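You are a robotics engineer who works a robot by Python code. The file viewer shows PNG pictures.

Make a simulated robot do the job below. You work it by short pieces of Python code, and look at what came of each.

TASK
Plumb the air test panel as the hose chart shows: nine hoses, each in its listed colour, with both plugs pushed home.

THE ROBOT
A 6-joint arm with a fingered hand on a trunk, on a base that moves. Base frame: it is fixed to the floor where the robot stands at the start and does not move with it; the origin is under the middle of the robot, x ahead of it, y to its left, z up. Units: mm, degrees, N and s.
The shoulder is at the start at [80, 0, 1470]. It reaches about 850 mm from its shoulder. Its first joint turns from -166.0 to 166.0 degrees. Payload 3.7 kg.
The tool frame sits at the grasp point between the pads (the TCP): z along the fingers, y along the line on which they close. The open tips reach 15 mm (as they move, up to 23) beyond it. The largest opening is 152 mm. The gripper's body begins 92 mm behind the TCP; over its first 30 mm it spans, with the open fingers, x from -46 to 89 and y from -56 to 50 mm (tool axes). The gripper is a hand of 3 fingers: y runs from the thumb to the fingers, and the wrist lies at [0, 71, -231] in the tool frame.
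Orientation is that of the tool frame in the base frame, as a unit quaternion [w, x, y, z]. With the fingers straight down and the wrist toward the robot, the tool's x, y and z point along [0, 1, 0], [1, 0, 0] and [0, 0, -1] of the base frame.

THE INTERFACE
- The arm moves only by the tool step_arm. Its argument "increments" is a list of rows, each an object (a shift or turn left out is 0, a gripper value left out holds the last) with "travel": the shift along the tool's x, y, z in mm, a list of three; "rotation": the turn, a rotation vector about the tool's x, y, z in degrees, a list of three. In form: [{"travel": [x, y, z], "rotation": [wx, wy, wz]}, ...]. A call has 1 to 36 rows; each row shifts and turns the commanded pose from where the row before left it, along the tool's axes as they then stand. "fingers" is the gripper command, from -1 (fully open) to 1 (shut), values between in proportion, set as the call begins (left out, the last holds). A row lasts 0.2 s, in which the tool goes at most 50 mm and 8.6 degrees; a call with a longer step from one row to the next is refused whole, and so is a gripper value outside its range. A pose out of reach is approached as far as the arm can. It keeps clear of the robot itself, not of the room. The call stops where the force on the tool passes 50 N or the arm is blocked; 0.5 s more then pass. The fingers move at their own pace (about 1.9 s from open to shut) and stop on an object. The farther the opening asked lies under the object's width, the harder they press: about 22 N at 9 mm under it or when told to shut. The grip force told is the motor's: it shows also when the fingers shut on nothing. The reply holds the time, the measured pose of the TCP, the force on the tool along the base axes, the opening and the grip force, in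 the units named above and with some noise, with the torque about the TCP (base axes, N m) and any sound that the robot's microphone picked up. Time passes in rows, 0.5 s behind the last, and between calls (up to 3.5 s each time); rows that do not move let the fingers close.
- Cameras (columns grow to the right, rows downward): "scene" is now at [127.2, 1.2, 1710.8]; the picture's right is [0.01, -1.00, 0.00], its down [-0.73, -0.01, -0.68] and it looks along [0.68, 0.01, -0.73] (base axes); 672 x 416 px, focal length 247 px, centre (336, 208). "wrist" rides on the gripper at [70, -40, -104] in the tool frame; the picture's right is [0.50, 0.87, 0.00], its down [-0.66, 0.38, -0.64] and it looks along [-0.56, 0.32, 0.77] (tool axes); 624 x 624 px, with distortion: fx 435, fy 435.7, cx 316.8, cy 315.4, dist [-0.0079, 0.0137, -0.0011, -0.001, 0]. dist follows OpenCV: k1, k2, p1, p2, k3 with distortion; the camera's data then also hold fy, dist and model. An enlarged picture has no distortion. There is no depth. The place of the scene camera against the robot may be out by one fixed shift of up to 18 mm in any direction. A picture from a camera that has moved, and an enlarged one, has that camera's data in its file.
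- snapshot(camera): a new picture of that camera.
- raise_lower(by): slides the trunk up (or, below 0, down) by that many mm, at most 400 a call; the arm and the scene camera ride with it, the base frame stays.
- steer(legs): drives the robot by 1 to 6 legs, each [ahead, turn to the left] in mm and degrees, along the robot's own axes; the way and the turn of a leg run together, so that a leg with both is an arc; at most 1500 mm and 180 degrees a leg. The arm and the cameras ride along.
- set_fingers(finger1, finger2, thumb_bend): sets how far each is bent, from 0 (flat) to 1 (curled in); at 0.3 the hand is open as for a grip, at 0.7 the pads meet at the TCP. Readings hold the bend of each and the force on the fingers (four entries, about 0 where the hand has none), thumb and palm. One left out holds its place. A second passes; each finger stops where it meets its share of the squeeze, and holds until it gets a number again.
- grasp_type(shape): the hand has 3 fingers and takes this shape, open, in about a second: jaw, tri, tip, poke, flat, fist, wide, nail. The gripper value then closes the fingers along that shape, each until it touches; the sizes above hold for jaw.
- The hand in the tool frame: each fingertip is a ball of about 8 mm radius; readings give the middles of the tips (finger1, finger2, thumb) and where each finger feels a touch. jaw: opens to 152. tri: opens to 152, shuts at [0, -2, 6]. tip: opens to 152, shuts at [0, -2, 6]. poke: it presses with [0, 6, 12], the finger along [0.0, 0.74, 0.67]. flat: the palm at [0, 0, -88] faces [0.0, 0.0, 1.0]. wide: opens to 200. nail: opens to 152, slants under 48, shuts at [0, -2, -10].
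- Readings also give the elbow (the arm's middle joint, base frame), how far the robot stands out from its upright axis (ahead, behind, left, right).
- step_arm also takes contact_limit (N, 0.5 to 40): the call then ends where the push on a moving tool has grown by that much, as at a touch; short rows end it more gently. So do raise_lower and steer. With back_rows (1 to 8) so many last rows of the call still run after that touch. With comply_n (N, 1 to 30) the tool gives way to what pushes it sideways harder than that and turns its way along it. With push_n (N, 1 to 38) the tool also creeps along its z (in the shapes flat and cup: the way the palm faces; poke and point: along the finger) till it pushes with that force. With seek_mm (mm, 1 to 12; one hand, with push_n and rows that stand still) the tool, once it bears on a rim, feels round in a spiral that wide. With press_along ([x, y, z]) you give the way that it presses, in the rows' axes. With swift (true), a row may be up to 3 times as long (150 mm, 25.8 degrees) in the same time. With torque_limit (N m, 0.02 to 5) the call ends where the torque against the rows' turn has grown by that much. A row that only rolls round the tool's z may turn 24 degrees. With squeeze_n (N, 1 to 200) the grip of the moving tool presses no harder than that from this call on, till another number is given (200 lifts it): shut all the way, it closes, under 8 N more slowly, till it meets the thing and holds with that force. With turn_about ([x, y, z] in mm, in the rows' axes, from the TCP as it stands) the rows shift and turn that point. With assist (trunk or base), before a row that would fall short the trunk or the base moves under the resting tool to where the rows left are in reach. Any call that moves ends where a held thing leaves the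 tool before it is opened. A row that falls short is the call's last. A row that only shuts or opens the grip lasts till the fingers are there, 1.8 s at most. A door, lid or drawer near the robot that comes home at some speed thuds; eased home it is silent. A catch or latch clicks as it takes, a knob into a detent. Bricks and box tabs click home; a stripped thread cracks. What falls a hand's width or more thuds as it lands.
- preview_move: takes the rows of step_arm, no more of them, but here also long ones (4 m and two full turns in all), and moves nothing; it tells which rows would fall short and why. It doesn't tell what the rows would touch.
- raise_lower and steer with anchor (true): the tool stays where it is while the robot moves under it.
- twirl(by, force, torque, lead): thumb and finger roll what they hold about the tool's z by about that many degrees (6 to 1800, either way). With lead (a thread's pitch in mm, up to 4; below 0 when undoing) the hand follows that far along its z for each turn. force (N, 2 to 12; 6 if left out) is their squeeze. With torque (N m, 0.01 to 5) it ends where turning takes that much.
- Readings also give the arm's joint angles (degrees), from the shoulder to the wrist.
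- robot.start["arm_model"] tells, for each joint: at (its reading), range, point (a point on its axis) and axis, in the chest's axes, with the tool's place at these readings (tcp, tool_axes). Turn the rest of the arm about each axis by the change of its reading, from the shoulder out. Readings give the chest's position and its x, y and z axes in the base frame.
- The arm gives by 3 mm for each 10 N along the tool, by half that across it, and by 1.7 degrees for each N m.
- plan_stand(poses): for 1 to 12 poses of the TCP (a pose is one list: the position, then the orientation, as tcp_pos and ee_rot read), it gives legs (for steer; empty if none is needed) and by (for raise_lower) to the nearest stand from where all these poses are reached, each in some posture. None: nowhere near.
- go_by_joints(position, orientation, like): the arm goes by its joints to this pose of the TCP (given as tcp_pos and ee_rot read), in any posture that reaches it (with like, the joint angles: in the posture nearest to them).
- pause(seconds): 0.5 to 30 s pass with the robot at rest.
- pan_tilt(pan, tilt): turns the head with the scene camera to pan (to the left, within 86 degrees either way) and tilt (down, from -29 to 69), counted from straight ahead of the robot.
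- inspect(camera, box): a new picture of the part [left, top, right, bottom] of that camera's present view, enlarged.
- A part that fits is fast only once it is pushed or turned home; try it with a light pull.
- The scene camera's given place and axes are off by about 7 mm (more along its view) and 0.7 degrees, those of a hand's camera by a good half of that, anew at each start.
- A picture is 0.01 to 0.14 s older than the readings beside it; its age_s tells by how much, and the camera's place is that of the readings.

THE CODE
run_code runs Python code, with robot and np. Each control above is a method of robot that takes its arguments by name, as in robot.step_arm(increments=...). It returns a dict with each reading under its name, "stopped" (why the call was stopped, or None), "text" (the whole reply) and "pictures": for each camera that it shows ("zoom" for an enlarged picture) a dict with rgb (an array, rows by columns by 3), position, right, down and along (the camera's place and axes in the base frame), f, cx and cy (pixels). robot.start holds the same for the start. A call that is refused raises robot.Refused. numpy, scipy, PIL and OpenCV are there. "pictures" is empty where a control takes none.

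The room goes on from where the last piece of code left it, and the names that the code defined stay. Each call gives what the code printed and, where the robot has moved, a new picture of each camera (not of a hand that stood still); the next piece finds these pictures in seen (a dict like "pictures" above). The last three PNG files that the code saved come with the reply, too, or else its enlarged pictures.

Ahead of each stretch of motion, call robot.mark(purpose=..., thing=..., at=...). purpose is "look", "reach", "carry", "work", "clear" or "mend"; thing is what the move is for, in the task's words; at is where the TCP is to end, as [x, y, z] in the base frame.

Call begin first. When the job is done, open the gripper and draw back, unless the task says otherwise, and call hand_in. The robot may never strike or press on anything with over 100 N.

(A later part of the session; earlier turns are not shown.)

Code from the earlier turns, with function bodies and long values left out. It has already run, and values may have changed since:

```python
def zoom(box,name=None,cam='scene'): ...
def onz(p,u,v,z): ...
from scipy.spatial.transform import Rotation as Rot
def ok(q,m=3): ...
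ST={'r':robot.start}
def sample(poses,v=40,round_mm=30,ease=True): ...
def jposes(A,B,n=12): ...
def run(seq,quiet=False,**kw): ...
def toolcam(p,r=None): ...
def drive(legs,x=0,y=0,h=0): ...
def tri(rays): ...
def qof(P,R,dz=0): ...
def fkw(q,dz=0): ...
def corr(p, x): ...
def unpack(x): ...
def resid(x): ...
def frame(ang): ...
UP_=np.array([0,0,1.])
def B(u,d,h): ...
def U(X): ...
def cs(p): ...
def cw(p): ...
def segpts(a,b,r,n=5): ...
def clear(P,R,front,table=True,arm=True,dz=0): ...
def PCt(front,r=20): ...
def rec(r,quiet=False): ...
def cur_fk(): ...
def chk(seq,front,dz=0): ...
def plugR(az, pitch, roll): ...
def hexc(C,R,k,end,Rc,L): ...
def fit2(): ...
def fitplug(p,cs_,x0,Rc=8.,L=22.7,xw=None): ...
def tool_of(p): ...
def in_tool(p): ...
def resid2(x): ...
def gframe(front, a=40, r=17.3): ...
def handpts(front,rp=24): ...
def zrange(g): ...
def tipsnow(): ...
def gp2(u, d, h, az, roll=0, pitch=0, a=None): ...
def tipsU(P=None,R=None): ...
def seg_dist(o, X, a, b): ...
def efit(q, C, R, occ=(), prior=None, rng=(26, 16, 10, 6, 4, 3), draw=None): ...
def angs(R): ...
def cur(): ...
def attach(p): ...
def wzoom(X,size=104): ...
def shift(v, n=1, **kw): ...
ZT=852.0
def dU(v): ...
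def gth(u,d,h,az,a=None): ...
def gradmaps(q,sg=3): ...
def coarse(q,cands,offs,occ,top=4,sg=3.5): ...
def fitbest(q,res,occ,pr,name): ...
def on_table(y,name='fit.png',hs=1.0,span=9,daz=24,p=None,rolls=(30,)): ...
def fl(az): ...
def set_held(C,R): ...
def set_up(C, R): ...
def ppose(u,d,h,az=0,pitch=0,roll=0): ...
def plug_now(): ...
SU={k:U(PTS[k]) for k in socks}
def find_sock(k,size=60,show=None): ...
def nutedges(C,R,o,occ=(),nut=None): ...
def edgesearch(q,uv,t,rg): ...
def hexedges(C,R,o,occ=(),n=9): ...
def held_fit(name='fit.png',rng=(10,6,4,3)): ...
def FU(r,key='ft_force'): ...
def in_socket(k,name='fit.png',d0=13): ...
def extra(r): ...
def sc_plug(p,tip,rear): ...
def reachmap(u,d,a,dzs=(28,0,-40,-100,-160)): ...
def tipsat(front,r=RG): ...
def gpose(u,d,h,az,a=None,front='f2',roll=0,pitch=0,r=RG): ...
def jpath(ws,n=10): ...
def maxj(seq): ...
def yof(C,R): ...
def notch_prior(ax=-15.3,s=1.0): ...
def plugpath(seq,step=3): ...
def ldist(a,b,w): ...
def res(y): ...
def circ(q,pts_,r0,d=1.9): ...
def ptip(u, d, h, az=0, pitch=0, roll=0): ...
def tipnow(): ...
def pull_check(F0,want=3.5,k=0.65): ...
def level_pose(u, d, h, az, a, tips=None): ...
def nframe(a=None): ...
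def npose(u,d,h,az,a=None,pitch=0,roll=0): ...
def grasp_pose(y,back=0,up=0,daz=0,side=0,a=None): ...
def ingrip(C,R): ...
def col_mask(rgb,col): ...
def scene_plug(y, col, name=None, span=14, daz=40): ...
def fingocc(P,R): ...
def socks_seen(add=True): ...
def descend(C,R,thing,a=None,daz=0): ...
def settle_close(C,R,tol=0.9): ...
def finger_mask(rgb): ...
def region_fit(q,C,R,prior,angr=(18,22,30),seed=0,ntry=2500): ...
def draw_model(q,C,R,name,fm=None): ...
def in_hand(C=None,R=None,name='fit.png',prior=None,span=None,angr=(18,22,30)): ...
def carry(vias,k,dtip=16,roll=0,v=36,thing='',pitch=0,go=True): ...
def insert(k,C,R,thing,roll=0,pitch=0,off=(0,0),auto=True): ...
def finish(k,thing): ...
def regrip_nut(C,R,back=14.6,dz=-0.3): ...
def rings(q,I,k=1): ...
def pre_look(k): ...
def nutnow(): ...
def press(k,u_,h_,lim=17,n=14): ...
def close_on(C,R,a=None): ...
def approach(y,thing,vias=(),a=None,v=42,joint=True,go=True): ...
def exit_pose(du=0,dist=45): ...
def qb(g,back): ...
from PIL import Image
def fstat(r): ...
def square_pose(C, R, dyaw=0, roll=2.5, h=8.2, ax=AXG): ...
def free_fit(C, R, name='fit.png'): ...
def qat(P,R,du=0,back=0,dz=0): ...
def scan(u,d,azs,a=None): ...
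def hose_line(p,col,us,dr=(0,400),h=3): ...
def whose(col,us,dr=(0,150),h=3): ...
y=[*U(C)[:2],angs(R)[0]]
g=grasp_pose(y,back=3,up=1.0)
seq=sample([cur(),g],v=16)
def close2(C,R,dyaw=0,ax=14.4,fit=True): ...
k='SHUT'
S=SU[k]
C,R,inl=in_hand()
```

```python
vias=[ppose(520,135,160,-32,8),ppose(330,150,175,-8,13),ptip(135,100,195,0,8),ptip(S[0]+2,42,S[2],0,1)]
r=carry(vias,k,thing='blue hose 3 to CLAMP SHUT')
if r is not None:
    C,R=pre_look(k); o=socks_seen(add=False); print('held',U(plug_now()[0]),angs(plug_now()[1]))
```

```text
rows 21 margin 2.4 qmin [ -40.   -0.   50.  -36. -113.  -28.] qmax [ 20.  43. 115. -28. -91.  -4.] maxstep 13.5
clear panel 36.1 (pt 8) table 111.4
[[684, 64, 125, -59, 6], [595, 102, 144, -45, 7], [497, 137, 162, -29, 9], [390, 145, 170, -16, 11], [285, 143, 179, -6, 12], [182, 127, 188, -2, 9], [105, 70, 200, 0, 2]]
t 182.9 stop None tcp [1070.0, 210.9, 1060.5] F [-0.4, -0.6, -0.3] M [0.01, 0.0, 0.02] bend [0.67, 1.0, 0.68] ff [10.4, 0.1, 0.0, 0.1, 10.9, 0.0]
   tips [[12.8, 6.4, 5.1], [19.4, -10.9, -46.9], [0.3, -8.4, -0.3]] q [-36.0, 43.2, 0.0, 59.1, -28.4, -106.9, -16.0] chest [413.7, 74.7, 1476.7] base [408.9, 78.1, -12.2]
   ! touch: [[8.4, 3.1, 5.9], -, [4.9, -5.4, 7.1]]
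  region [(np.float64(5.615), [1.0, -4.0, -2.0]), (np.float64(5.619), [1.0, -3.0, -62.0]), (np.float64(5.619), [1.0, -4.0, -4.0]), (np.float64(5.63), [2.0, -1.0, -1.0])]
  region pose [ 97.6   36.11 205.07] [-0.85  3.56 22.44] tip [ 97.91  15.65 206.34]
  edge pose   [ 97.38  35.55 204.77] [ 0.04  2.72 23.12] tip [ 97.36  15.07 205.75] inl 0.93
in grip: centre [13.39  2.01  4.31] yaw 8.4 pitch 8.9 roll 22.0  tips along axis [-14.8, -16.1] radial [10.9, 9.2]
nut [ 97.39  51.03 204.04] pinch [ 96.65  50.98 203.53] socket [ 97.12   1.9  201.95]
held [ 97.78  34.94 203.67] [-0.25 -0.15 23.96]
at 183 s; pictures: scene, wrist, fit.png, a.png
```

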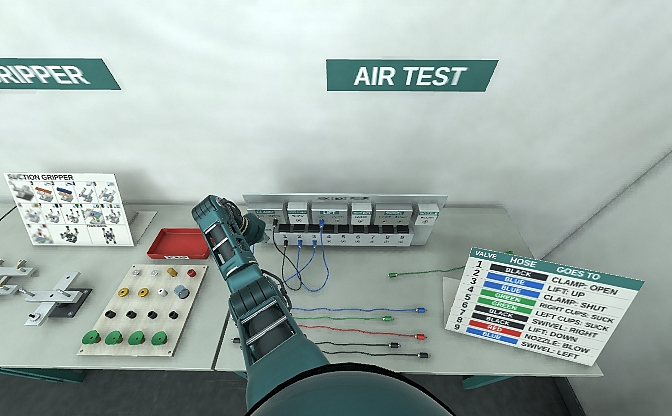

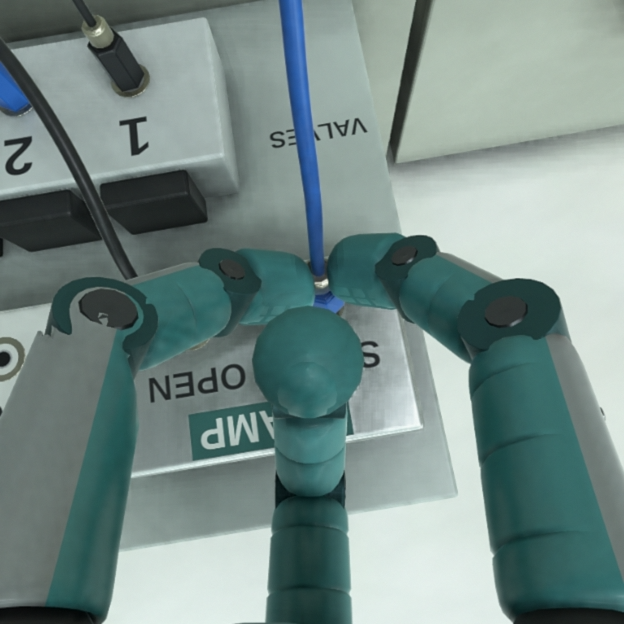

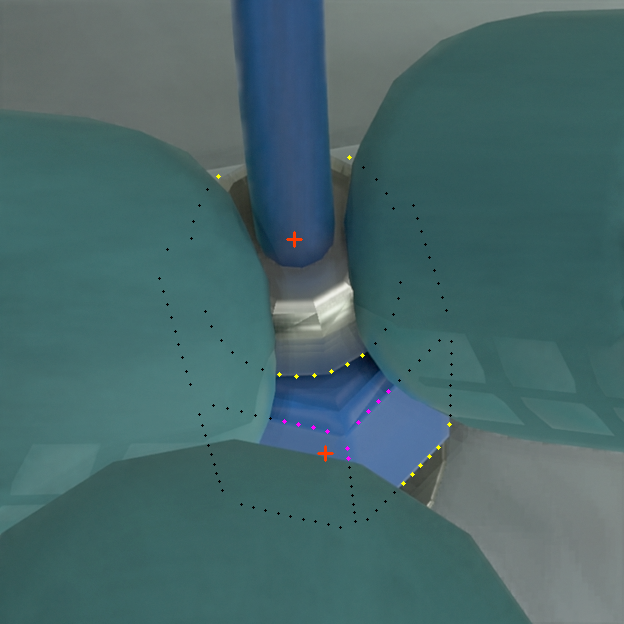

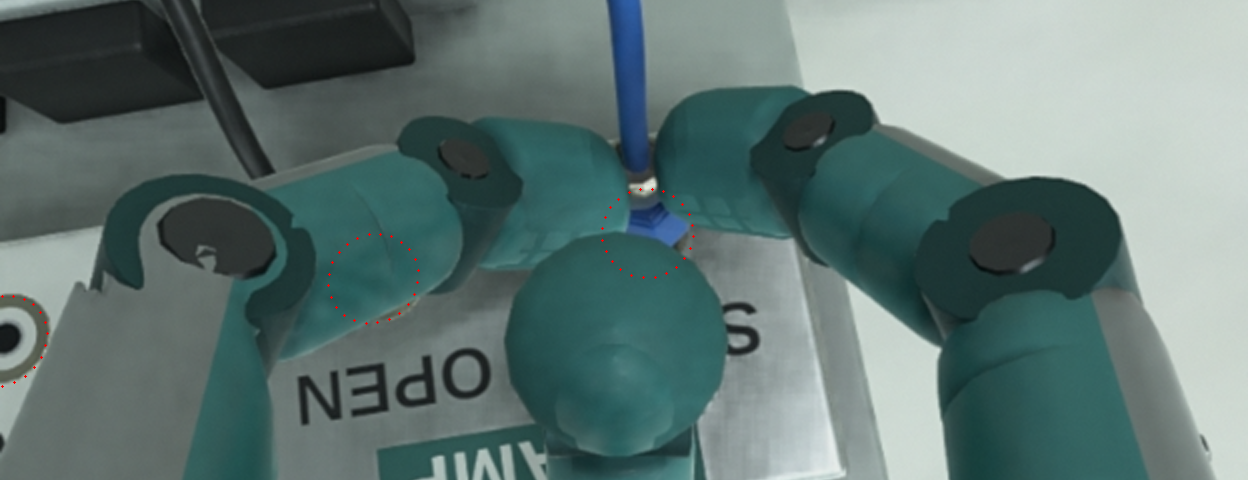

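```python
SU['SHUT']=np.array([98.2,1.9,201.6])
done=insert('SHUT',C,R,'press blue hose 3 home in CLAMP SHUT')
print(done)
if done: finish('SHUT','blue hose 3 in CLAMP SHUT')
```

```text
end clearance (np.float64(8.18133523720386), 8) [ -33.86   50.61   44.52  -26.36 -101.7   -15.39]
STOPPED stopped in row 12: the force on the tool changed by as much as was asked; the commanded pose now lies on the row's line, as far along as the tool got
fed: F [0.91 1.33 0.1 ] tip [ 97.05  -0.35 200.7 ] socket [ 98.2   1.9 201.6] None
False
at 186 s; pictures: scene, wrist
```

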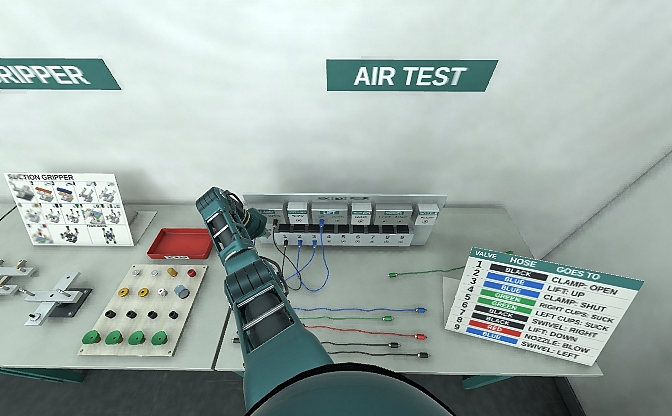

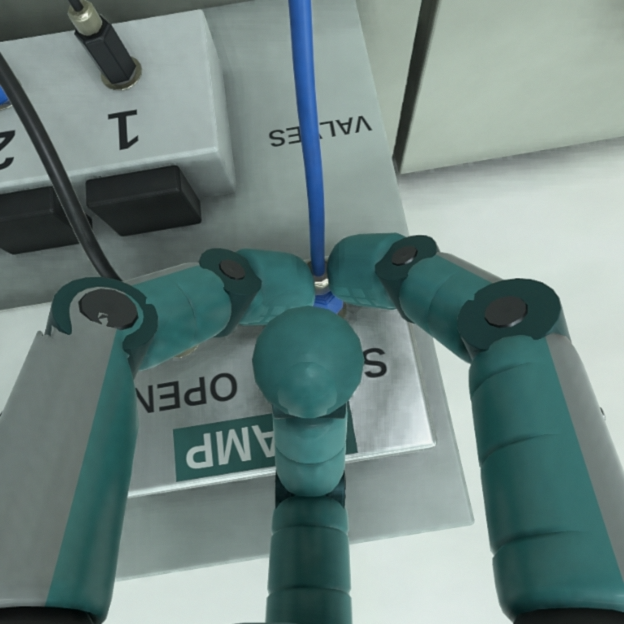

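```python
C,R=pre_look('SHUT'); print('held',U(plug_now()[0]),angs(plug_now()[1]))
q=ST['q']; I=np.array(Image.open('fit.png')); Image.fromarray(rings(q,I)).save('fit.png')
```

```text
region [(np.float64(5.723), [-1.0, -2.0, 0.0]), (np.float64(5.724), [-2.0, -4.0, -1.0]), (np.float64(5.742), [-1.0, -4.0, -6.0]), (np.float64(5.825), [1.0, -2.0, -21.0])]
  region pose [ 97.44  20.7  201.21] [-1.2   1.68 23.31] tip [ 97.87   0.22 201.81]
  edge pose   [ 97.52  20.14 201.24] [-1.33  2.2  22.56] tip [ 98.    -0.34 202.03] inl 1.00
in grip: centre [13.37  1.56  4.93] yaw 7.1 pitch 10.9 roll 21.7  tips along axis [-15.2, -15.9] radial [11.0, 9.2]
nut [ 97.16  35.62 200.65] pinch [ 96.34  35.62 200.05] socket [ 98.2   1.9 201.6]
held [ 97.07  20.15 200.62] [ 0.06  0.23 23.02]
at 186 s; pictures: a.png, fit.png
```

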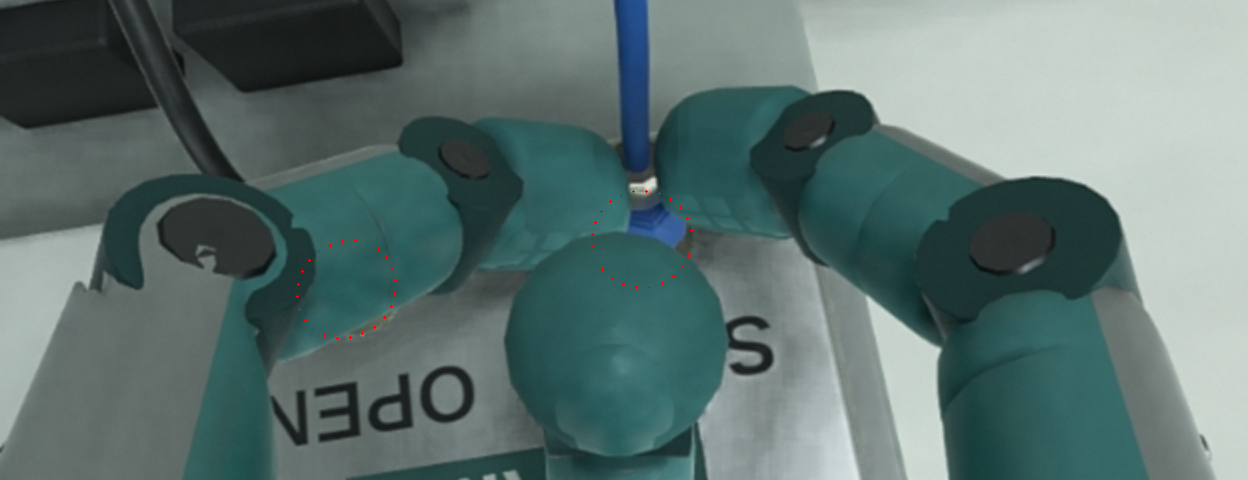

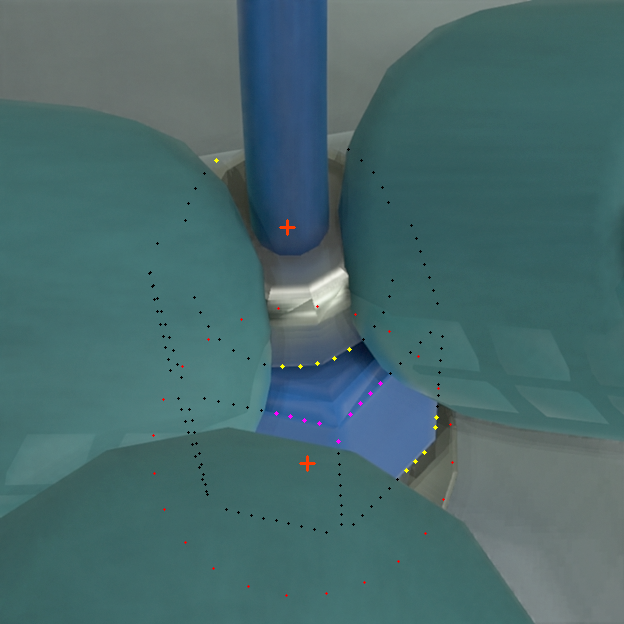

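```python
set_held(C,R)
done=press('SHUT',98.0,202.4)
if done: finish('SHUT','blue hose 3 in CLAMP SHUT')
```

```text
nut [ 97.16  35.62 200.65] corr 0.8 1.5
STOPPED stopped in row 14: the force on the tool changed by as much as was asked; the commanded pose now lies on the row's line, as far along as the tool got
pressed: F [0.75 7.93 0.6 ] nut [ 97.85  28.91 201.89] heard snap ff [11.6, 0.0, 0.0, 0.0, 15.1, 0.0]
pull [ 0.55 -1.07 -1.14] ff [10.7, 0.0, 0.1, 0.0, 13.2, 0.0] tips [[86.9, 28.6, 201.0], [107.0, 28.9, 203.8]] None
[[19.4, 10.8, 5.8], [19.4, -10.9, -46.9], [0.6, -20.2, 0.0]] None
in socket [ 97.84  11.29 201.72] [ 0.05 -0.01 19.32] inl 0.86 sc 0.63 pin at face [-0.37  0.    0.12]
at 193 s; pictures: scene, wrist, a.png
```

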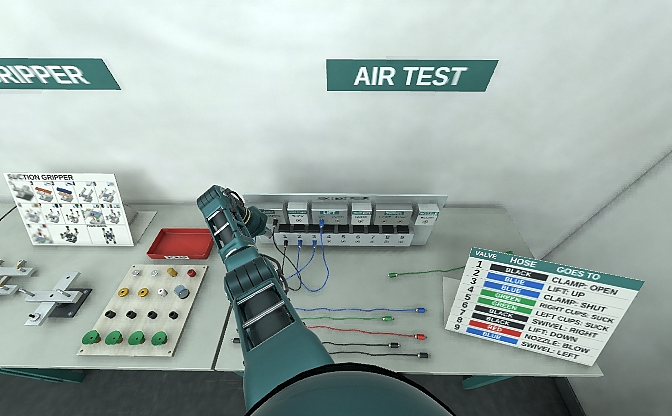

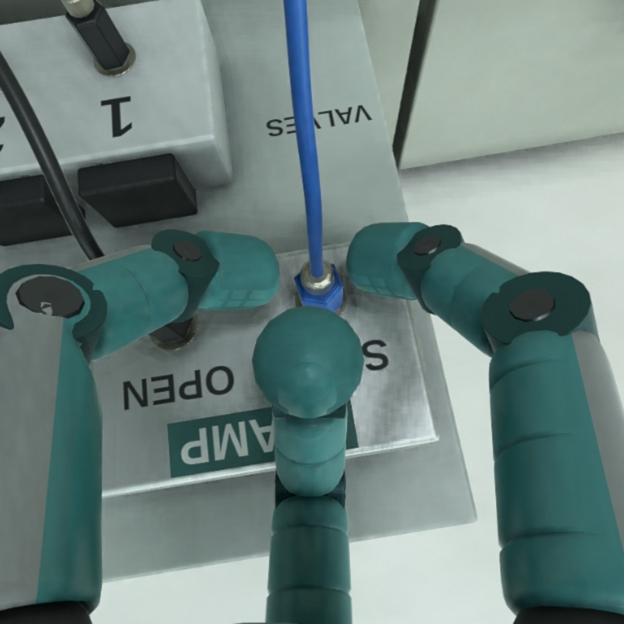

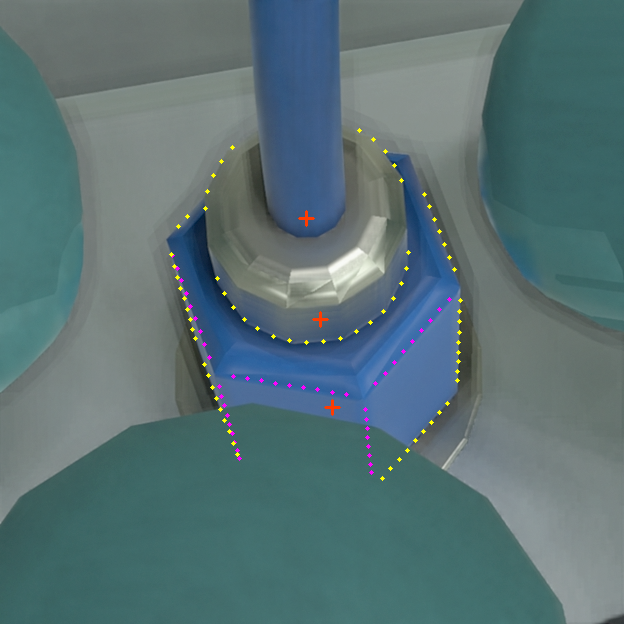

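```python
p=zoom([225,185,485,385],'s.png')
p2=zoom([340,235,530,320],'b.png')
full=robot.snapshot(camera='scene')['pictures']['scene']; print(U(onz(cs(full),392,275,ZT+8)))
X=U(onz(cs(full),392,275,ZT+8)); yD=scene_plug([X[0],X[1],96],'green')
print(hose_line(p2,'green',range(560,900,30),(0,200)))
scan(yD[0],yD[1],[100,90,80,70,60,50,40])
```

```text
[573.5  102.35   8.  ]
scene plug [575.3  102.97 100.  ] score 1.02
[(560, []), (590, []), (620, [93.8]), (650, [91.0]), (680, [89.0]), (710, [85.5]), (740, [81.0]), (770, [80.5]), (800, [76.5]), (830, [69.0]), (860, [60.5, 198.5]), (890, [164.8, 191.8])]
100 none None
90 trunk -400 -350 clear -24 pt 98 [  37.   63.   48.   31. -102. -170.]
80 trunk -400 -220 clear -25 pt 98 [  38.   52.   45.   29.  -84. -170.]
70 trunk -400 -130 clear -16 pt 98 [  39.   48.   33.   29.  -66. -169.]
60 trunk -400 -80 clear -6 pt 99 [  40.   44.   29.   29.  -55. -164.]
50 trunk -390 -40 clear 3 pt 99 [  39.   41.   26.   28.  -45. -157.]
40 trunk -370 -10 clear 18 pt 99 [  39.   37.   26.   24.  -38. -146.]
at 193 s; pictures: s.png, b.png
```

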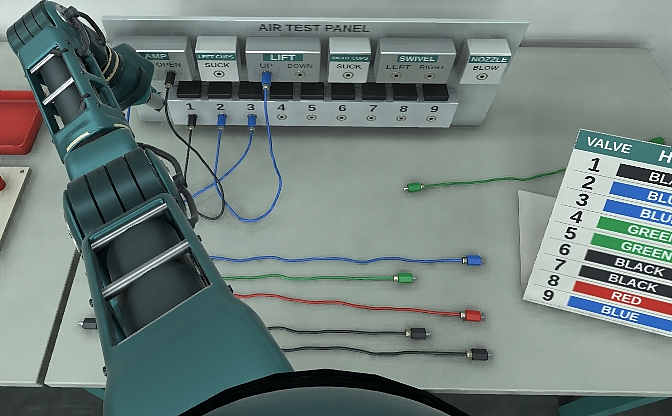

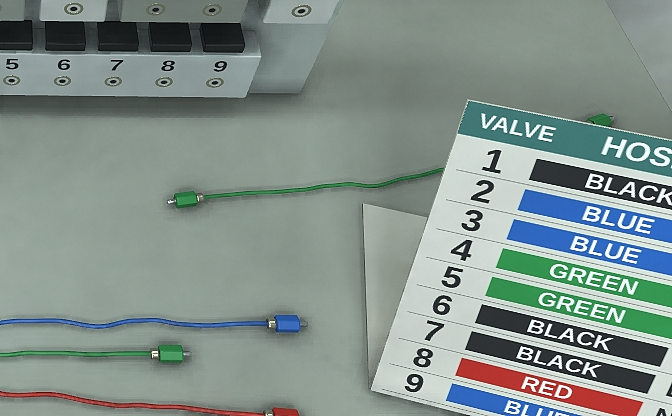

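```python
print('foot corner',U(onz(cs(p2),363,204,ZT+3)),U(onz(cs(p2),370,391,ZT+3)))
for a in(12,22,32,43):
    for az in(45,55,65,75):
        g=level_pose(612,96,8.3,az,a); z=zrange(g)
        if z: print(a,az,z,'clear %.0f pt %d'%clear(*g,'f2',dz=z[1])[0],qof(*g,z[1]).round())
        else: print(a,az,None)
for u_,d_ in((500,120),(460,130),(430,150)):
    print(u_,d_); scan(u_,d_,[60,70,80])
```

```text
foot corner [764.81 102.67   3.  ] [720.56 289.51   3.  ]
12 45 (-250, -60) clear 30 pt 99 [  26.   48.   26.  -20.  -54. -119.]
12 55 (-250, -60) clear 27 pt 99 [  26.   47.   27.  -16.  -51. -131.]
12 65 (-250, -60) clear 24 pt 99 [  27.   47.   26.  -11.  -49. -144.]
12 75 (-250, -60) clear 28 pt 86 [  27.   48.   25.   -5.  -47. -157.]
22 45 (-250, -40) clear 15 pt 99 [  30.   47.   21.   -8.  -44. -126.]
22 55 (-250, -50) clear 26 pt 99 [  31.   49.   18.   -2.  -43. -140.]
22 65 (-250, -70) clear 24 pt 99 [  31.   48.   27.    4.  -50. -153.]
22 75 (-250, -80) clear 29 pt 99 [  32.   51.   22.    9.  -50. -167.]
32 45 (-250, -40) clear 4 pt 99 [  35.   45.   23.    7.  -42. -138.]
32 55 (-250, -60) clear 16 pt 99 [  36.   49.   20.   14.  -44. -152.]
32 65 (-250, -90) clear 12 pt 98 [  36.   49.   25.   17.  -53. -162.]
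32 75 (-250, -140) clear 3 pt 98 [  36.   49.   37.   19.  -67. -168.]
43 45 (-250, -50) clear -7 pt 99 [  40.   46.   18.   28.  -39. -153.]
43 55 (-250, -90) clear -12 pt 98 [  40.   46.   27.   28.  -52. -159.]
43 65 (-250, -130) clear -27 pt 98 [  40.   51.   27.   30.  -61. -167.]
43 75 (-250, -210) clear -38 pt 98 [  40.   53.   40.   29.  -78. -168.]
500 120
60 trunk -340 0 clear 65 pt 99 [  33.   37.   24.   33.  -42. -166.]
70 trunk -350 -40 clear 58 pt 99 [  33.   38.   33.   31.  -55. -170.]
80 trunk -350 -110 clear 51 pt 98 [  33.   38.   49.   29.  -73. -170.]
460 130
60 trunk -320 0 clear 98 pt 34 [  30.   26.   46.   26.  -49. -155.]
70 trunk -320 -10 clear 84 pt 34 [  30.   32.   36.   31.  -51. -167.]
80 trunk -330 -70 clear 70 pt 87 [  29.   32.   50.   29.  -68. -169.]
430 150
60 trunk -300 0 clear 118 pt 34 [  27.   18.   59.   23.  -53. -149.]
70 trunk -300 0 clear 104 pt 34 [  27.   24.   49.   29.  -54. -162.]
80 trunk -300 -30 clear 90 pt 87 [  27.   27.   50.   30.  -62. -169.]
at 193 s; pictures: none, as the robot has not moved
```

```python
f,l=fl(yD[2]); m=np.array([yD[0],yD[1],8.3])-f*31
gl=level_pose(*m,68,22); DZ=-82; print(m,qof(*gl,DZ),clear(*gl,'f2',dz=DZ))
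hv=(gl[0]+dU((0,0,26-DZ)),gl[1])
ex=exit_pose(10); via=npose(290,160,215,18,pitch=10)
ws=[cur(),ex]+jpath([ex,via,hv],8)[1:]
seq=sample(ws,v=44,round_mm=25); okk=chk(seq,'f2')
print([ (round(clear(hv[0]+UP_*z,hv[1],'f2',dz=z)[0][0],1)) for z in range(0,DZ-1,-20)])
print([U(s_[0]).round().astype(int).tolist() for s_ in seq[::2]])
if okk:
    robot.mark(purpose='reach',thing='near plug of the green hose by the panel',at=[float(x) for x in gl[0]])
    r=run(seq)
    if not r['stopped']:
        r=rec(robot.raise_lower(by=DZ)); print(tipsU())
        C,R,p=on_table(yD,span=6,daz=12,rolls=(20,30,40)); print(whose('green',range(595,660,15),h=6))
```

```text
[605.83  97.59   8.3 ] [  30.92   44.53   36.49    4.86  -56.47 -156.06] ((np.float64(27.170992504180603), 99), np.float64(0.3695670832679525))
rows 17 margin 0.4 qmin [ -34.   -0.   46.  -29. -115. -155.] qmax [ 31.  47. 123.   4. -64. -18.] maxstep 16.0
clear panel 11.5 (pt 99) table 105.9
[np.float64(11.5), np.float64(11.5), np.float64(11.5), np.float64(11.5), np.float64(12.3)]
[[105, 37, 219], [158, 64, 217], [231, 98, 203], [291, 151, 216], [330, 115, 173], [395, 84, 140], [475, 74, 124], [558, 83, 121], [598, 93, 123]]
t 196.5 stop None tcp [914.2, -264.3, 974.7] F [-1.9, -0.7, -0.1] M [0.02, 0.01, -0.04] bend [0.63, 1.0, 0.61] ff [0.0, 0.0, 0.1, 0.1, 0.0, 0.0]
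   tips [[19.4, 10.8, 5.8], [19.4, -10.9, -46.9], [0.6, -20.2, 0.0]] q [31.2, 41.5, 0.0, 48.2, 4.9, -65.0, -155.3] chest [412.5, 75.3, 1476.8] base [408.9, 78.1, -12.2]
t 198.1 stop None tcp [914.6, -264.2, 892.5] F [-0.6, 0.1, -0.5] M [0.02, 0.0, 0.02] bend [0.63, 1.0, 0.61] ff [0.0, 0.1, 0.1, 0.0, 0.0, 0.1]
   tips [[19.4, 10.8, 5.8], [19.4, -10.9, -46.9], [0.6, -20.2, 0.0]] q [31.2, 41.5, 0.0, 48.1, 4.9, -64.8, -155.3] chest [411.5, 74.8, 1395.6] base [408.9, 78.1, -12.2]
[[598.87 117.51  34.23]
 [612.79  83.53  34.35]]
plug [573.41 102.71   7.79] [98.44 -0.36 31.09] inliers 0.88 score 0.68
[(595, [99.8]), (610, [96.8]), (625, [95.1]), (640, [93.1]), (655, [92.1])]
at 198 s; pictures: scene, wrist, fit.png
```

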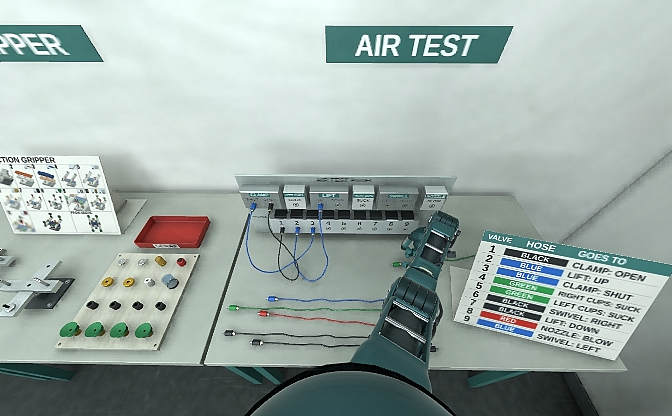

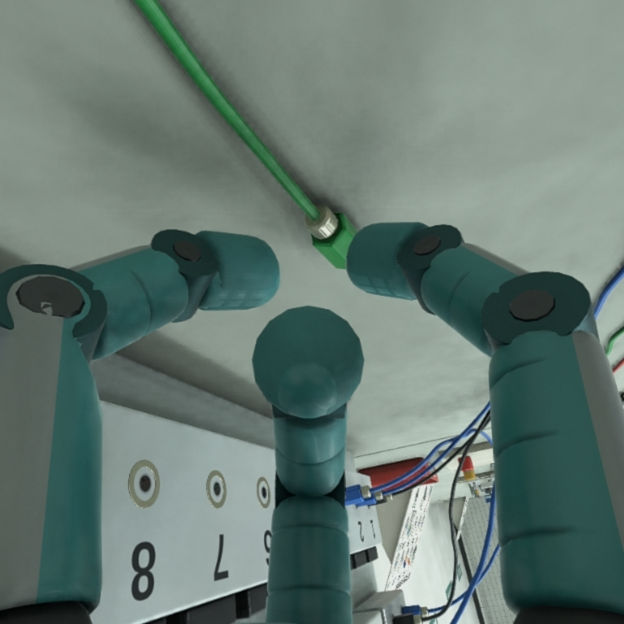

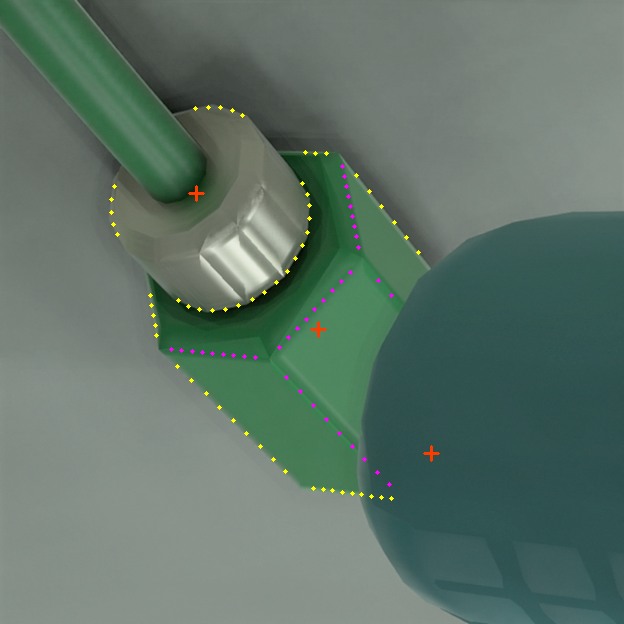

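```python
m=U(C-R[:,0]*31); gl=level_pose(m[0],m[1]+0.5,8.2,68,22)
robot.mark(purpose='reach',thing='near plug of the green hose by the panel',at=[float(x) for x in gl[0]])
r=run(sample([cur(),gl],v=14),quiet=True); print(FU(r),tipsU().round(1).tolist())
r=rec(robot.set_fingers(finger1=0.65,thumb_bend=0.635),quiet=True); fstat(r)
ws=[cur(),level_pose(570,103,8.1,70,25),level_pose(520,112,8.1,72,37),level_pose(485,116,8.1,72,43)]
seq=sample(ws,v=16,round_mm=10); okk=chk(seq,'f2')
if okk:
    robot.mark(purpose='carry',thing='slide the green plug clear of the chart',at=[float(x) for x in ws[-1][0]])
    r=run(seq,quiet=True); print(FU(r),r['finger forces'],tipsU().round(1).tolist())
    P,Rt=cur(); mid=U(P+Rt@np.mean(tipsnow(),axis=0)); f,l=fl(85); y=mid+f*17
    C,R,p=on_table([y[0],y[1],85],span=5,daz=21,rolls=(20,30,40)); ingrip(C,R)
```

```text
[-0.26  1.59  1.7 ] [[596.7, 115.2, 9.3], [611.3, 82.0, 8.2]]
[0.05 0.29 2.16] [1.0, 0.0, 0.0, 0.1, 0.0, 0.1] [0.65, 1.0, 0.64] [17.3 10.2  4.5] [  0.7 -14.1   0.2] diff [16.6 24.3  4.3] [[596.6, 114.9, 9.0], [606.3, 86.8, 9.1]]
rows 10 margin 16.5 qmin [  29.   31.   40.    5.  -66. -155.] qmax [  30.   43.   56.   24.  -58. -153.] maxstep 3.8
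clear panel 33.2 (pt 99) table -2.2
[ 0.8  -0.08  3.2 ] [3.2, 0.0, 0.0, 0.1, 0.1, 0.0] [[480.7, 132.2, 7.2], [490.5, 107.4, 17.9]]
plug [473.17 116.38   8.67] [95.91 -0.03 18.86] inliers 0.98 score 0.75
in grip: centre [ 7.54  5.14 -0.11] yaw 27.7 pitch -0.1 roll 18.1  tips along axis [-5.9, -18.2] radial [16.6, 11.7]
at 203 s; pictures: scene, wrist, fit.png
```

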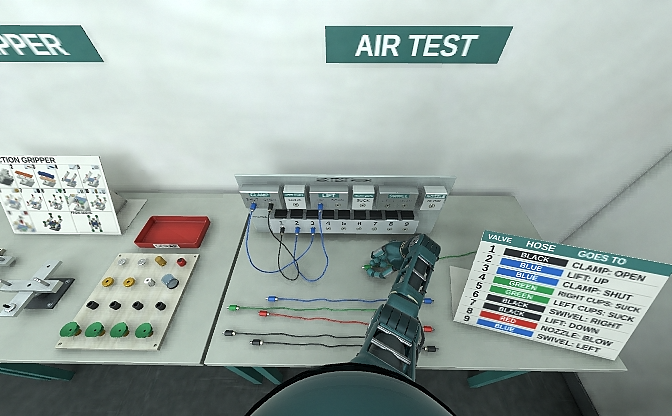

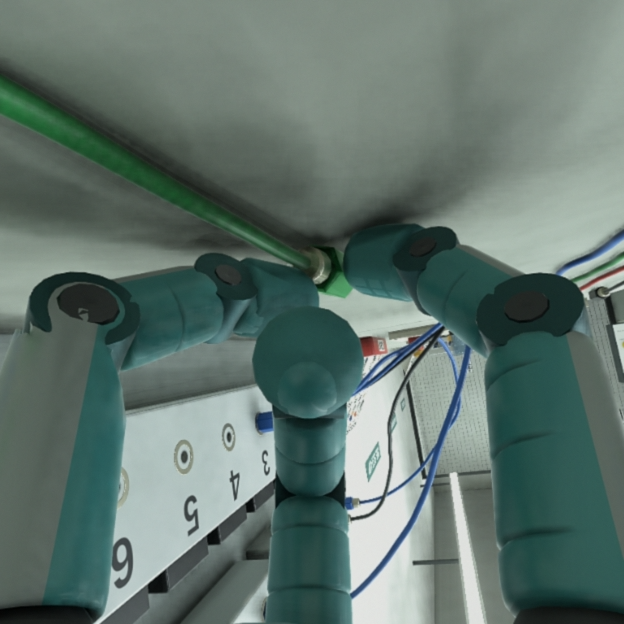

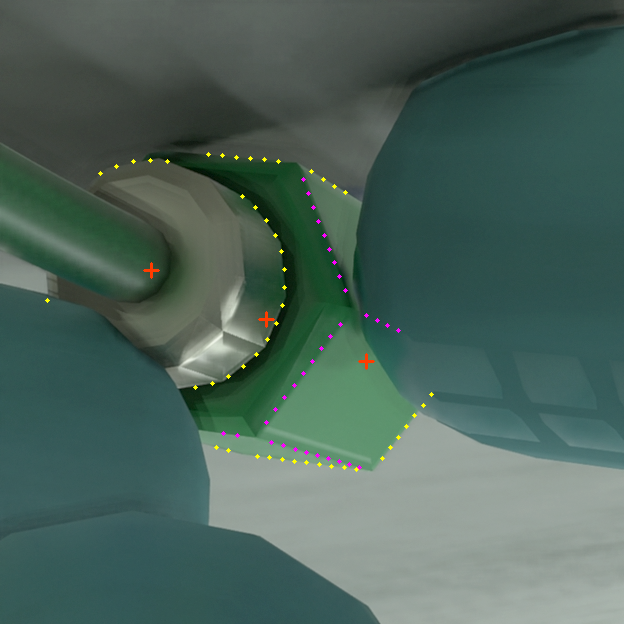

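```python
print(ST['r']['text'])
yD=[*U(C)[:2],angs(R)[0]]
scan(yD[0],yD[1],[70,75,80,85,90,96])
scan(440,116,[70,75,80,85,90,96])
scan(440,150,[70,75,80,85,90,96])
p=zoom([225,195,505,395],'s.png')
```

```text
time_s: 202.9
tcp_pos: [924.5, -146.9, 868.0]
ee_rot: [0.201, -0.228, 0.899, 0.314]
ft_force: [-0.1, -0.8, 3.2]
moment: [-0.05, 0.01, 0.04]
finger_gap: 13.4
finger_force: 1.6
shape: fingers
bend: [0.63, 1.0, 0.84]
finger forces: [3.2, 0.0, 0.0, 0.1, 0.1, 0.0]
fingertips: [[19.0, 10.5, 5.3], [19.4, -10.9, -46.9], [-0.1, -6.8, -7.4]]
touch: [[18.7, 6.0, 15.1], -, -]
joint angles: [29.2, 30.7, 0.0, 55.4, 24.6, -66.2, -155.2]
elbow: [642.3, -79.8, 1121.5]
joints allow a turn about the tool's z of: [60.0, -10.0]
trunk travel left (down, up): [-755.0, 85.0]
robot x, y, heading: [408.9, 78.1, -12.2]
stands out: [596.0, 268.0, 304.0, 304.0]
chest position: [411.5, 74.7, 1395.7]
chest axes: [[0.9765, -0.2154, 0.0001], [0.2154, 0.9765, 0.0002], [-0.0001, -0.0001, 1.0]]
head pan, tilt: [0.7, 47.2]
70 trunk -260 0 clear 71 pt 34 [  30.   30.   57.   26.  -67. -158.]
75 trunk -260 0 clear 64 pt 34 [  30.   33.   51.   28.  -67. -164.]
80 trunk -270 0 clear 56 pt 87 [  30.   37.   44.   29.  -67. -170.]
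85 trunk -270 -40 clear 47 pt 87 [  29.   38.   51.   29.  -76. -170.]
90 trunk -270 -90 clear 38 pt 87 [  29.   40.   58.   29.  -86. -169.]
96 trunk -270 -150 clear 28 pt 87 [  28.   44.   62.   30.  -96. -170.]
70 trunk -250 0 clear 70 pt 34 [  26.   27.   63.   24.  -68. -153.]
75 trunk -260 0 clear 64 pt 34 [  26.   30.   58.   26.  -68. -159.]
80 trunk -260 0 clear 56 pt 87 [  26.   33.   52.   28.  -68. -165.]
85 trunk -260 -10 clear 46 pt 87 [  26.   35.   49.   29.  -70. -169.]
90 trunk -260 -50 clear 38 pt 87 [  25.   37.   55.   29.  -79. -169.]
96 trunk -260 -110 clear 28 pt 87 [  25.   40.   62.   30.  -90. -169.]
70 trunk -220 0 clear 104 pt 34 [  28.   20.   73.   24.  -73. -153.]
75 trunk -220 0 clear 97 pt 34 [  28.   23.   69.   26.  -73. -158.]
80 trunk -220 0 clear 90 pt 87 [  28.   26.   65.   28.  -74. -164.]
85 trunk -220 0 clear 80 pt 87 [  28.   28.   60.   29.  -74. -169.]
90 trunk -220 -40 clear 72 pt 87 [  27.   30.   65.   29.  -83. -169.]
96 trunk -220 -90 clear 62 pt 87 [  26.   33.   70.   30.  -93. -170.]
at 203 s; pictures: s.png
```

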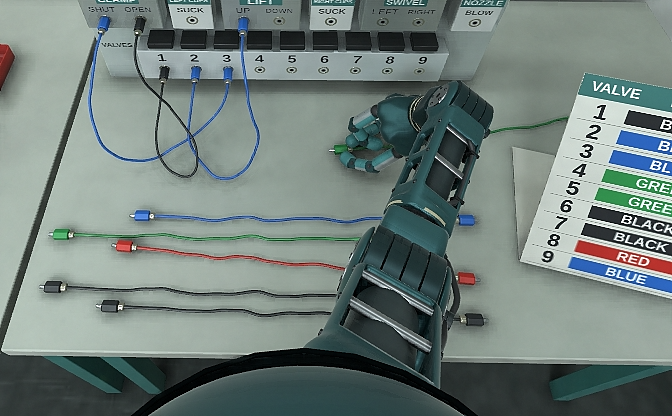

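```python
robot.mark(purpose='mend',thing='set the tips behind the green plug',at=[float(x) for x in cur()[0]+dU((8,0,2))])
r=rec(robot.set_fingers(finger1=0.63,thumb_bend=0.608),quiet=True); fstat(r)
C,R,p=on_table(yD,span=4,daz=9,rolls=(20,30,40)); ingrip(C,R)
y=[*U(C)[:2],angs(R)[0]]
g=grasp_pose(y,back=5,up=2.0,daz=79-y[2]); print(qof(*g),[(plugR(y[2],0,0).T@(g[0]+g[1]@t-C)).round(1).tolist() for t in tipsnow()])
```

```text
[-0.04  0.5   3.97] [3.9, 0.0, 0.1, 0.0, 0.7, 0.0] [0.65, 1.0, 0.62] [15.   7.   6.9] [ -0.4 -13.9  -3.9] diff [15.4 20.9 10.8] [[479.9, 126.8, 6.5], [492.1, 102.1, 12.1]]
plug [472.48 109.99   8.09] [82.64  0.43 30.49] inliers 0.89 score 0.71
in grip: centre [10.66 -0.54 -0.61] yaw 14.4 pitch 0.5 roll 29.7  tips along axis [-9.5, -18.4] radial [15.8, 11.1]
[  29.73   38.6    41.3    29.54  -65.27 -169.57] [[-20.3, 12.5, 1.8], [-24.2, -14.7, 7.8]]
at 205 s; pictures: scene, wrist, fit.png
```

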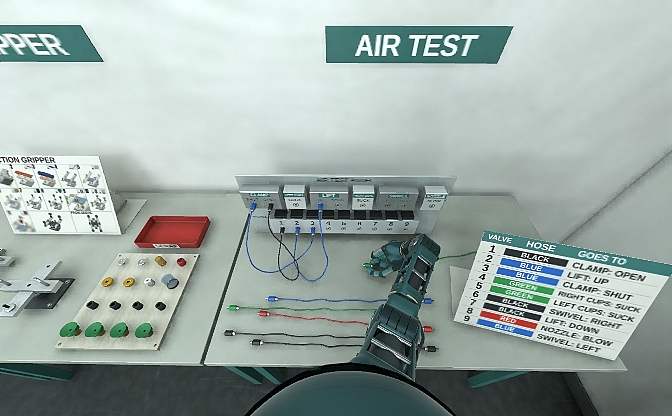

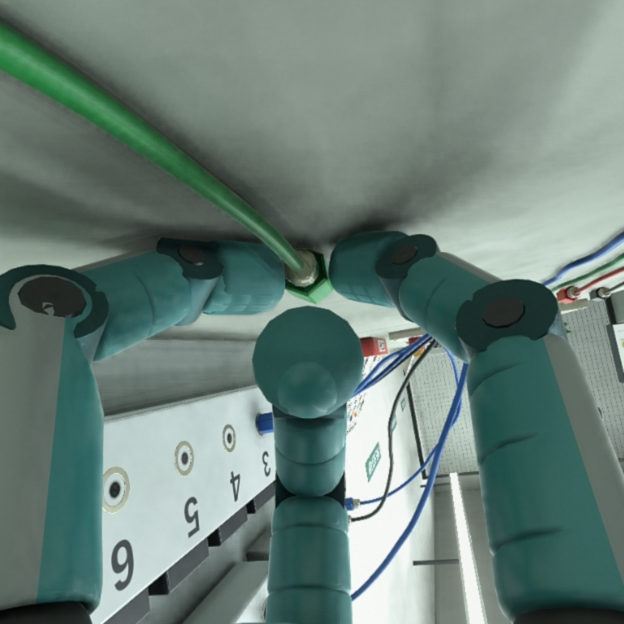

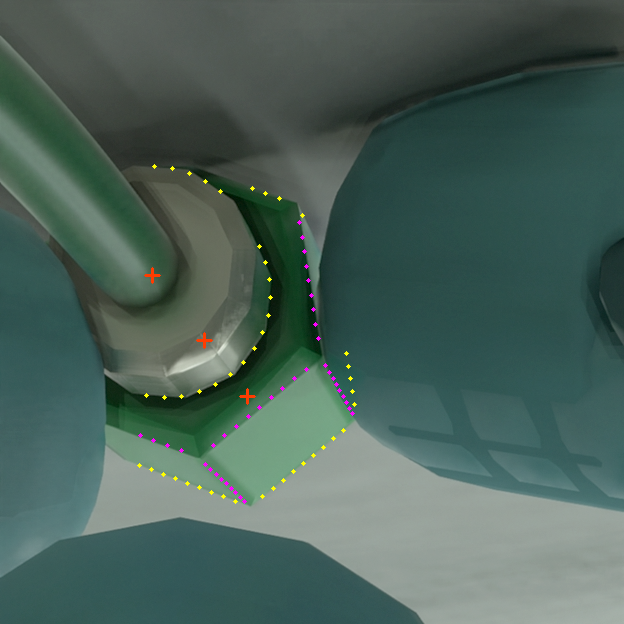

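```python
g=grasp_pose(y,back=5,up=2.5,daz=77-y[2])
r=run(sample([cur(),g],v=7,ease=False),quiet=True); fstat({**r,'mean force':r['ft_force']})
C,R,p=on_table(y,span=4,daz=12,rolls=(20,30,40)); ingrip(C,R)
```

```text
STOPPED stopped in row 3: the held thing left the tool; the commanded pose is now the measured one
[0.46 0.21 1.1 ] [1.5, 0.0, 0.1, 0.0, 0.1, 0.0] [0.66, 1.0, 0.61] [13.8  8.7  6.7] [  0.1 -18.1  -1.4] diff [13.7 26.8  8.1] [[478.9, 126.8, 8.6], [492.5, 98.7, 8.7]]
plug [472.62 109.03   8.43] [86.17  0.24 30.13] inliers 0.87 score 0.70
in grip: centre [10.66 -1.41 -0.86] yaw 16.2 pitch 0.2 roll 29.5  tips along axis [-7.4, -19.1] radial [17.3, 11.6]
at 206 s; pictures: scene, wrist, fit.png
```

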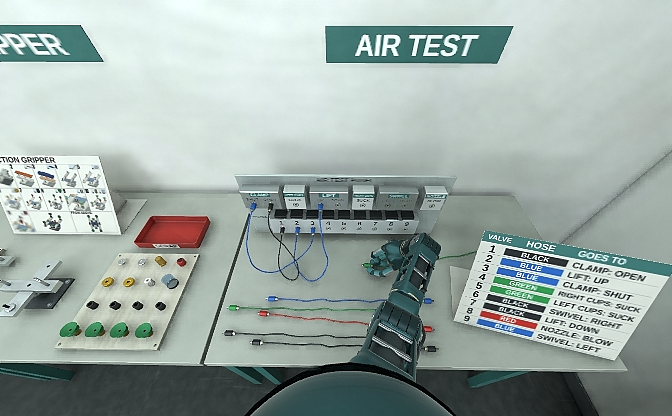

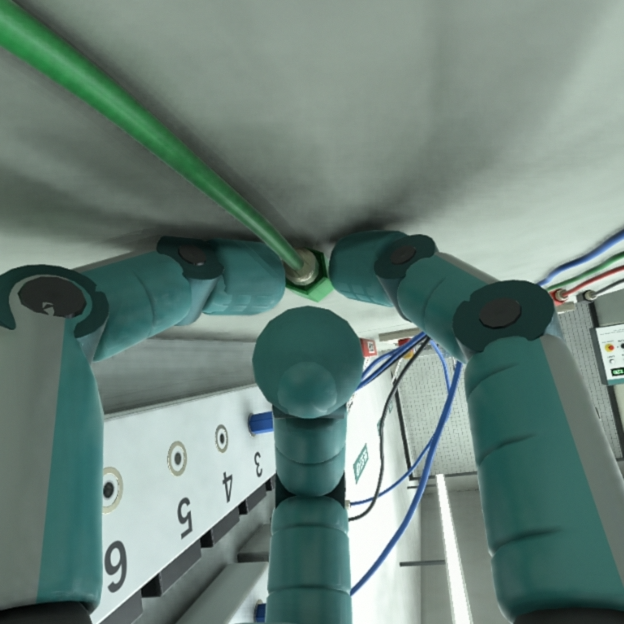

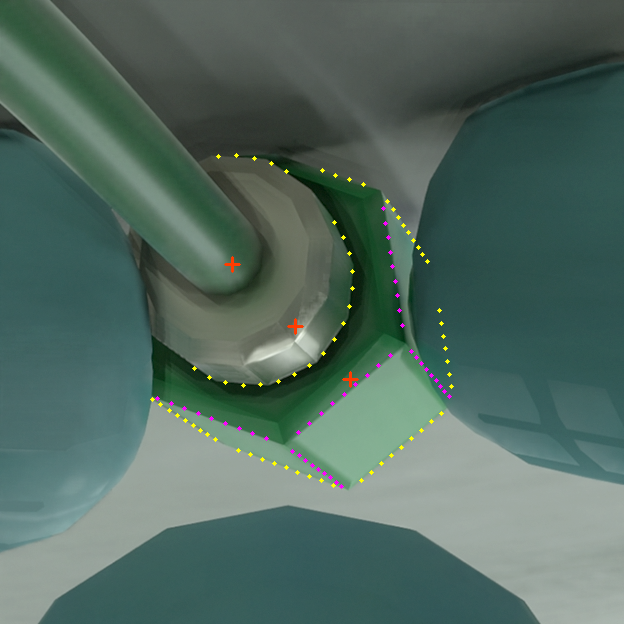

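```python
r=rec(robot.set_fingers(finger1=0.60,thumb_bend=0.59),quiet=True); fstat(r)
C,R,p=on_table([*U(C)[:2],angs(R)[0]+3],span=4,daz=12,rolls=(20,30,40)); ingrip(C,R)
y=[*U(C)[:2],angs(R)[0]]
g=grasp_pose(y,back=5,up=2.5,daz=78-y[2]); print(qof(*g),[(plugR(y[2],0,0).T@(g[0]+g[1]@t-C)).round(1).tolist() for t in tipsnow()])
```

```text
[ 0.04 -0.09  2.61] [3.7, 0.0, 0.1, 0.1, 0.0, 0.0] [0.64, 1.0, 0.6] [17.4 10.1  8. ] [ -0.2 -21.2  -1. ] diff [17.6 31.3  9. ] [[480.0, 130.0, 7.3], [494.8, 96.1, 7.9]]
plug [473.03 108.69   8.18] [86.45  0.18 30.11] inliers 0.92 score 0.82
in grip: centre [11.3  -1.24 -1.97] yaw 16.5 pitch 0.2 roll 29.5  tips along axis [-8.3, -20.9] radial [20.8, 14.0]
[  29.72   38.66   41.27   29.31  -64.82 -168.59] [[-18.7, 16.6, 1.7], [-26.4, -19.6, 2.7]]
at 207 s; pictures: scene, wrist, fit.png
```

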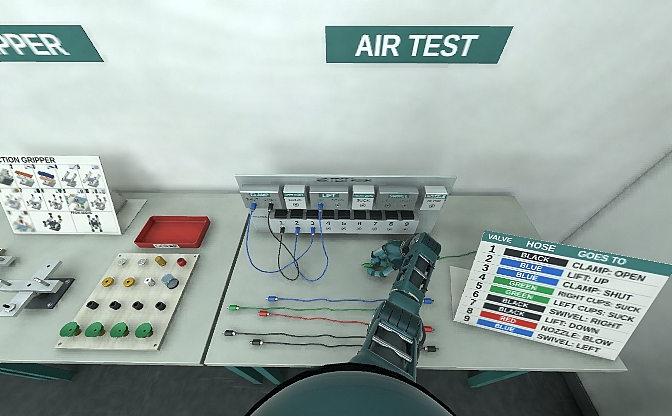

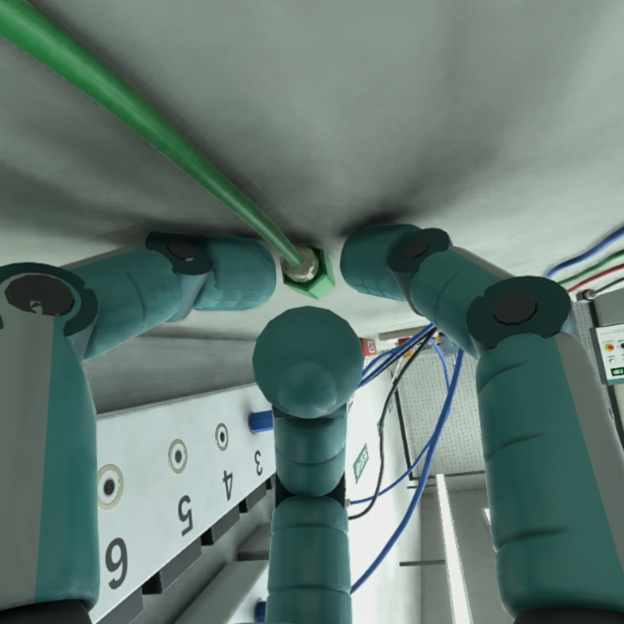

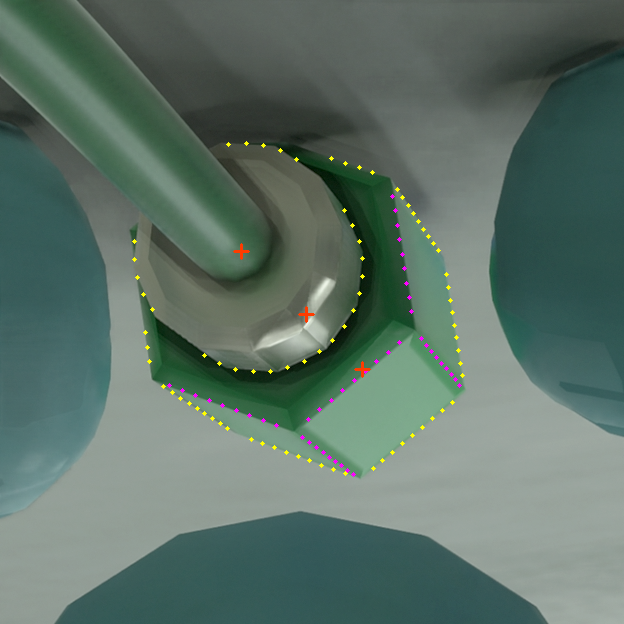

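```python
g=grasp_pose(y,back=4,up=3.5,daz=78-y[2])
r=run(sample([cur(),g],v=7,ease=False),quiet=True); fstat({**r,'mean force':r['ft_force']})
C,R,p=on_table(y,span=4,daz=9,rolls=(20,30,40)); ingrip(C,R)
if not r['stopped'] and abs(angs(R)[0]-86)<8:
    robot.mark(purpose='reach',thing='plug of green hose 5',at=[float(x) for x in cur()[0]])
    C,R,inl=close2(C,R,dyaw=78-angs(R)[0],ax=15.2)
```

```text
[-0.5   0.52  0.1 ] [0.0, 0.0, 0.0, 0.0, 0.0, 0.0] [0.61, 1.0, 0.6] [22.4 12.9  5.6] [ -0.2 -21.2  -1. ] diff [22.6 34.1  6.6] [[493.3, 131.1, 9.6], [499.9, 90.2, 10.1]]
plug [473.17 108.88   8.34] [86.56  0.01 30.34] inliers 0.99 score 0.86
in grip: centre [17.43  3.27 -3.83] yaw 8.6 pitch 0.1 roll 30.3  tips along axis [-21.4, -25.6] radial [21.0, 20.3]
trim [-2.27  0.08 -3.56] [  29.   40.   37.   29.  -64. -169.] clear 48
[0.28 0.35 0.5 ] [0.0, 0.1, 0.0, 0.0, 0.0, 0.0] tips [[-15.5, 13.7, -0.9], [-19.0, -14.4, -0.6]]
[ 0.25 -0.02  0.33] [12.9, 0.0, 0.0, 0.0, 13.9, 0.1] [0.69, 1.0, 0.68] [9.9 5.6 3.9] [ 0.3 -9.9  1.8] diff [ 9.6 15.5  2.1] [[486.9, 117.2, 10.7], [489.7, 99.1, 9.5]]
  region [(np.float64(4.559), [5.0, 2.0, 14.0]), (np.float64(4.613), [-1.0, -3.0, 14.0]), (np.float64(4.626), [-2.0, -4.0, 14.0]), (np.float64(4.643), [6.0, 3.0, 11.0])]
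  region pose [472.33 107.4   10.25] [91.22  6.1  45.58] tip [451.95 107.84  12.43]
  edge pose   [472.93 107.64  10.33] [91.05  5.51 47.24] tip [452.53 108.01  12.3 ] inl 0.86
in grip: centre [14.35  1.53  1.5 ] yaw 13.2 pitch 5.3 roll 45.9  tips along axis [-13.7, -16.9] radial [10.0, 8.2]
pinch mid in plug frame [-15.28   1.47   0.22]
at 212 s; pictures: scene, wrist, fit.png
```

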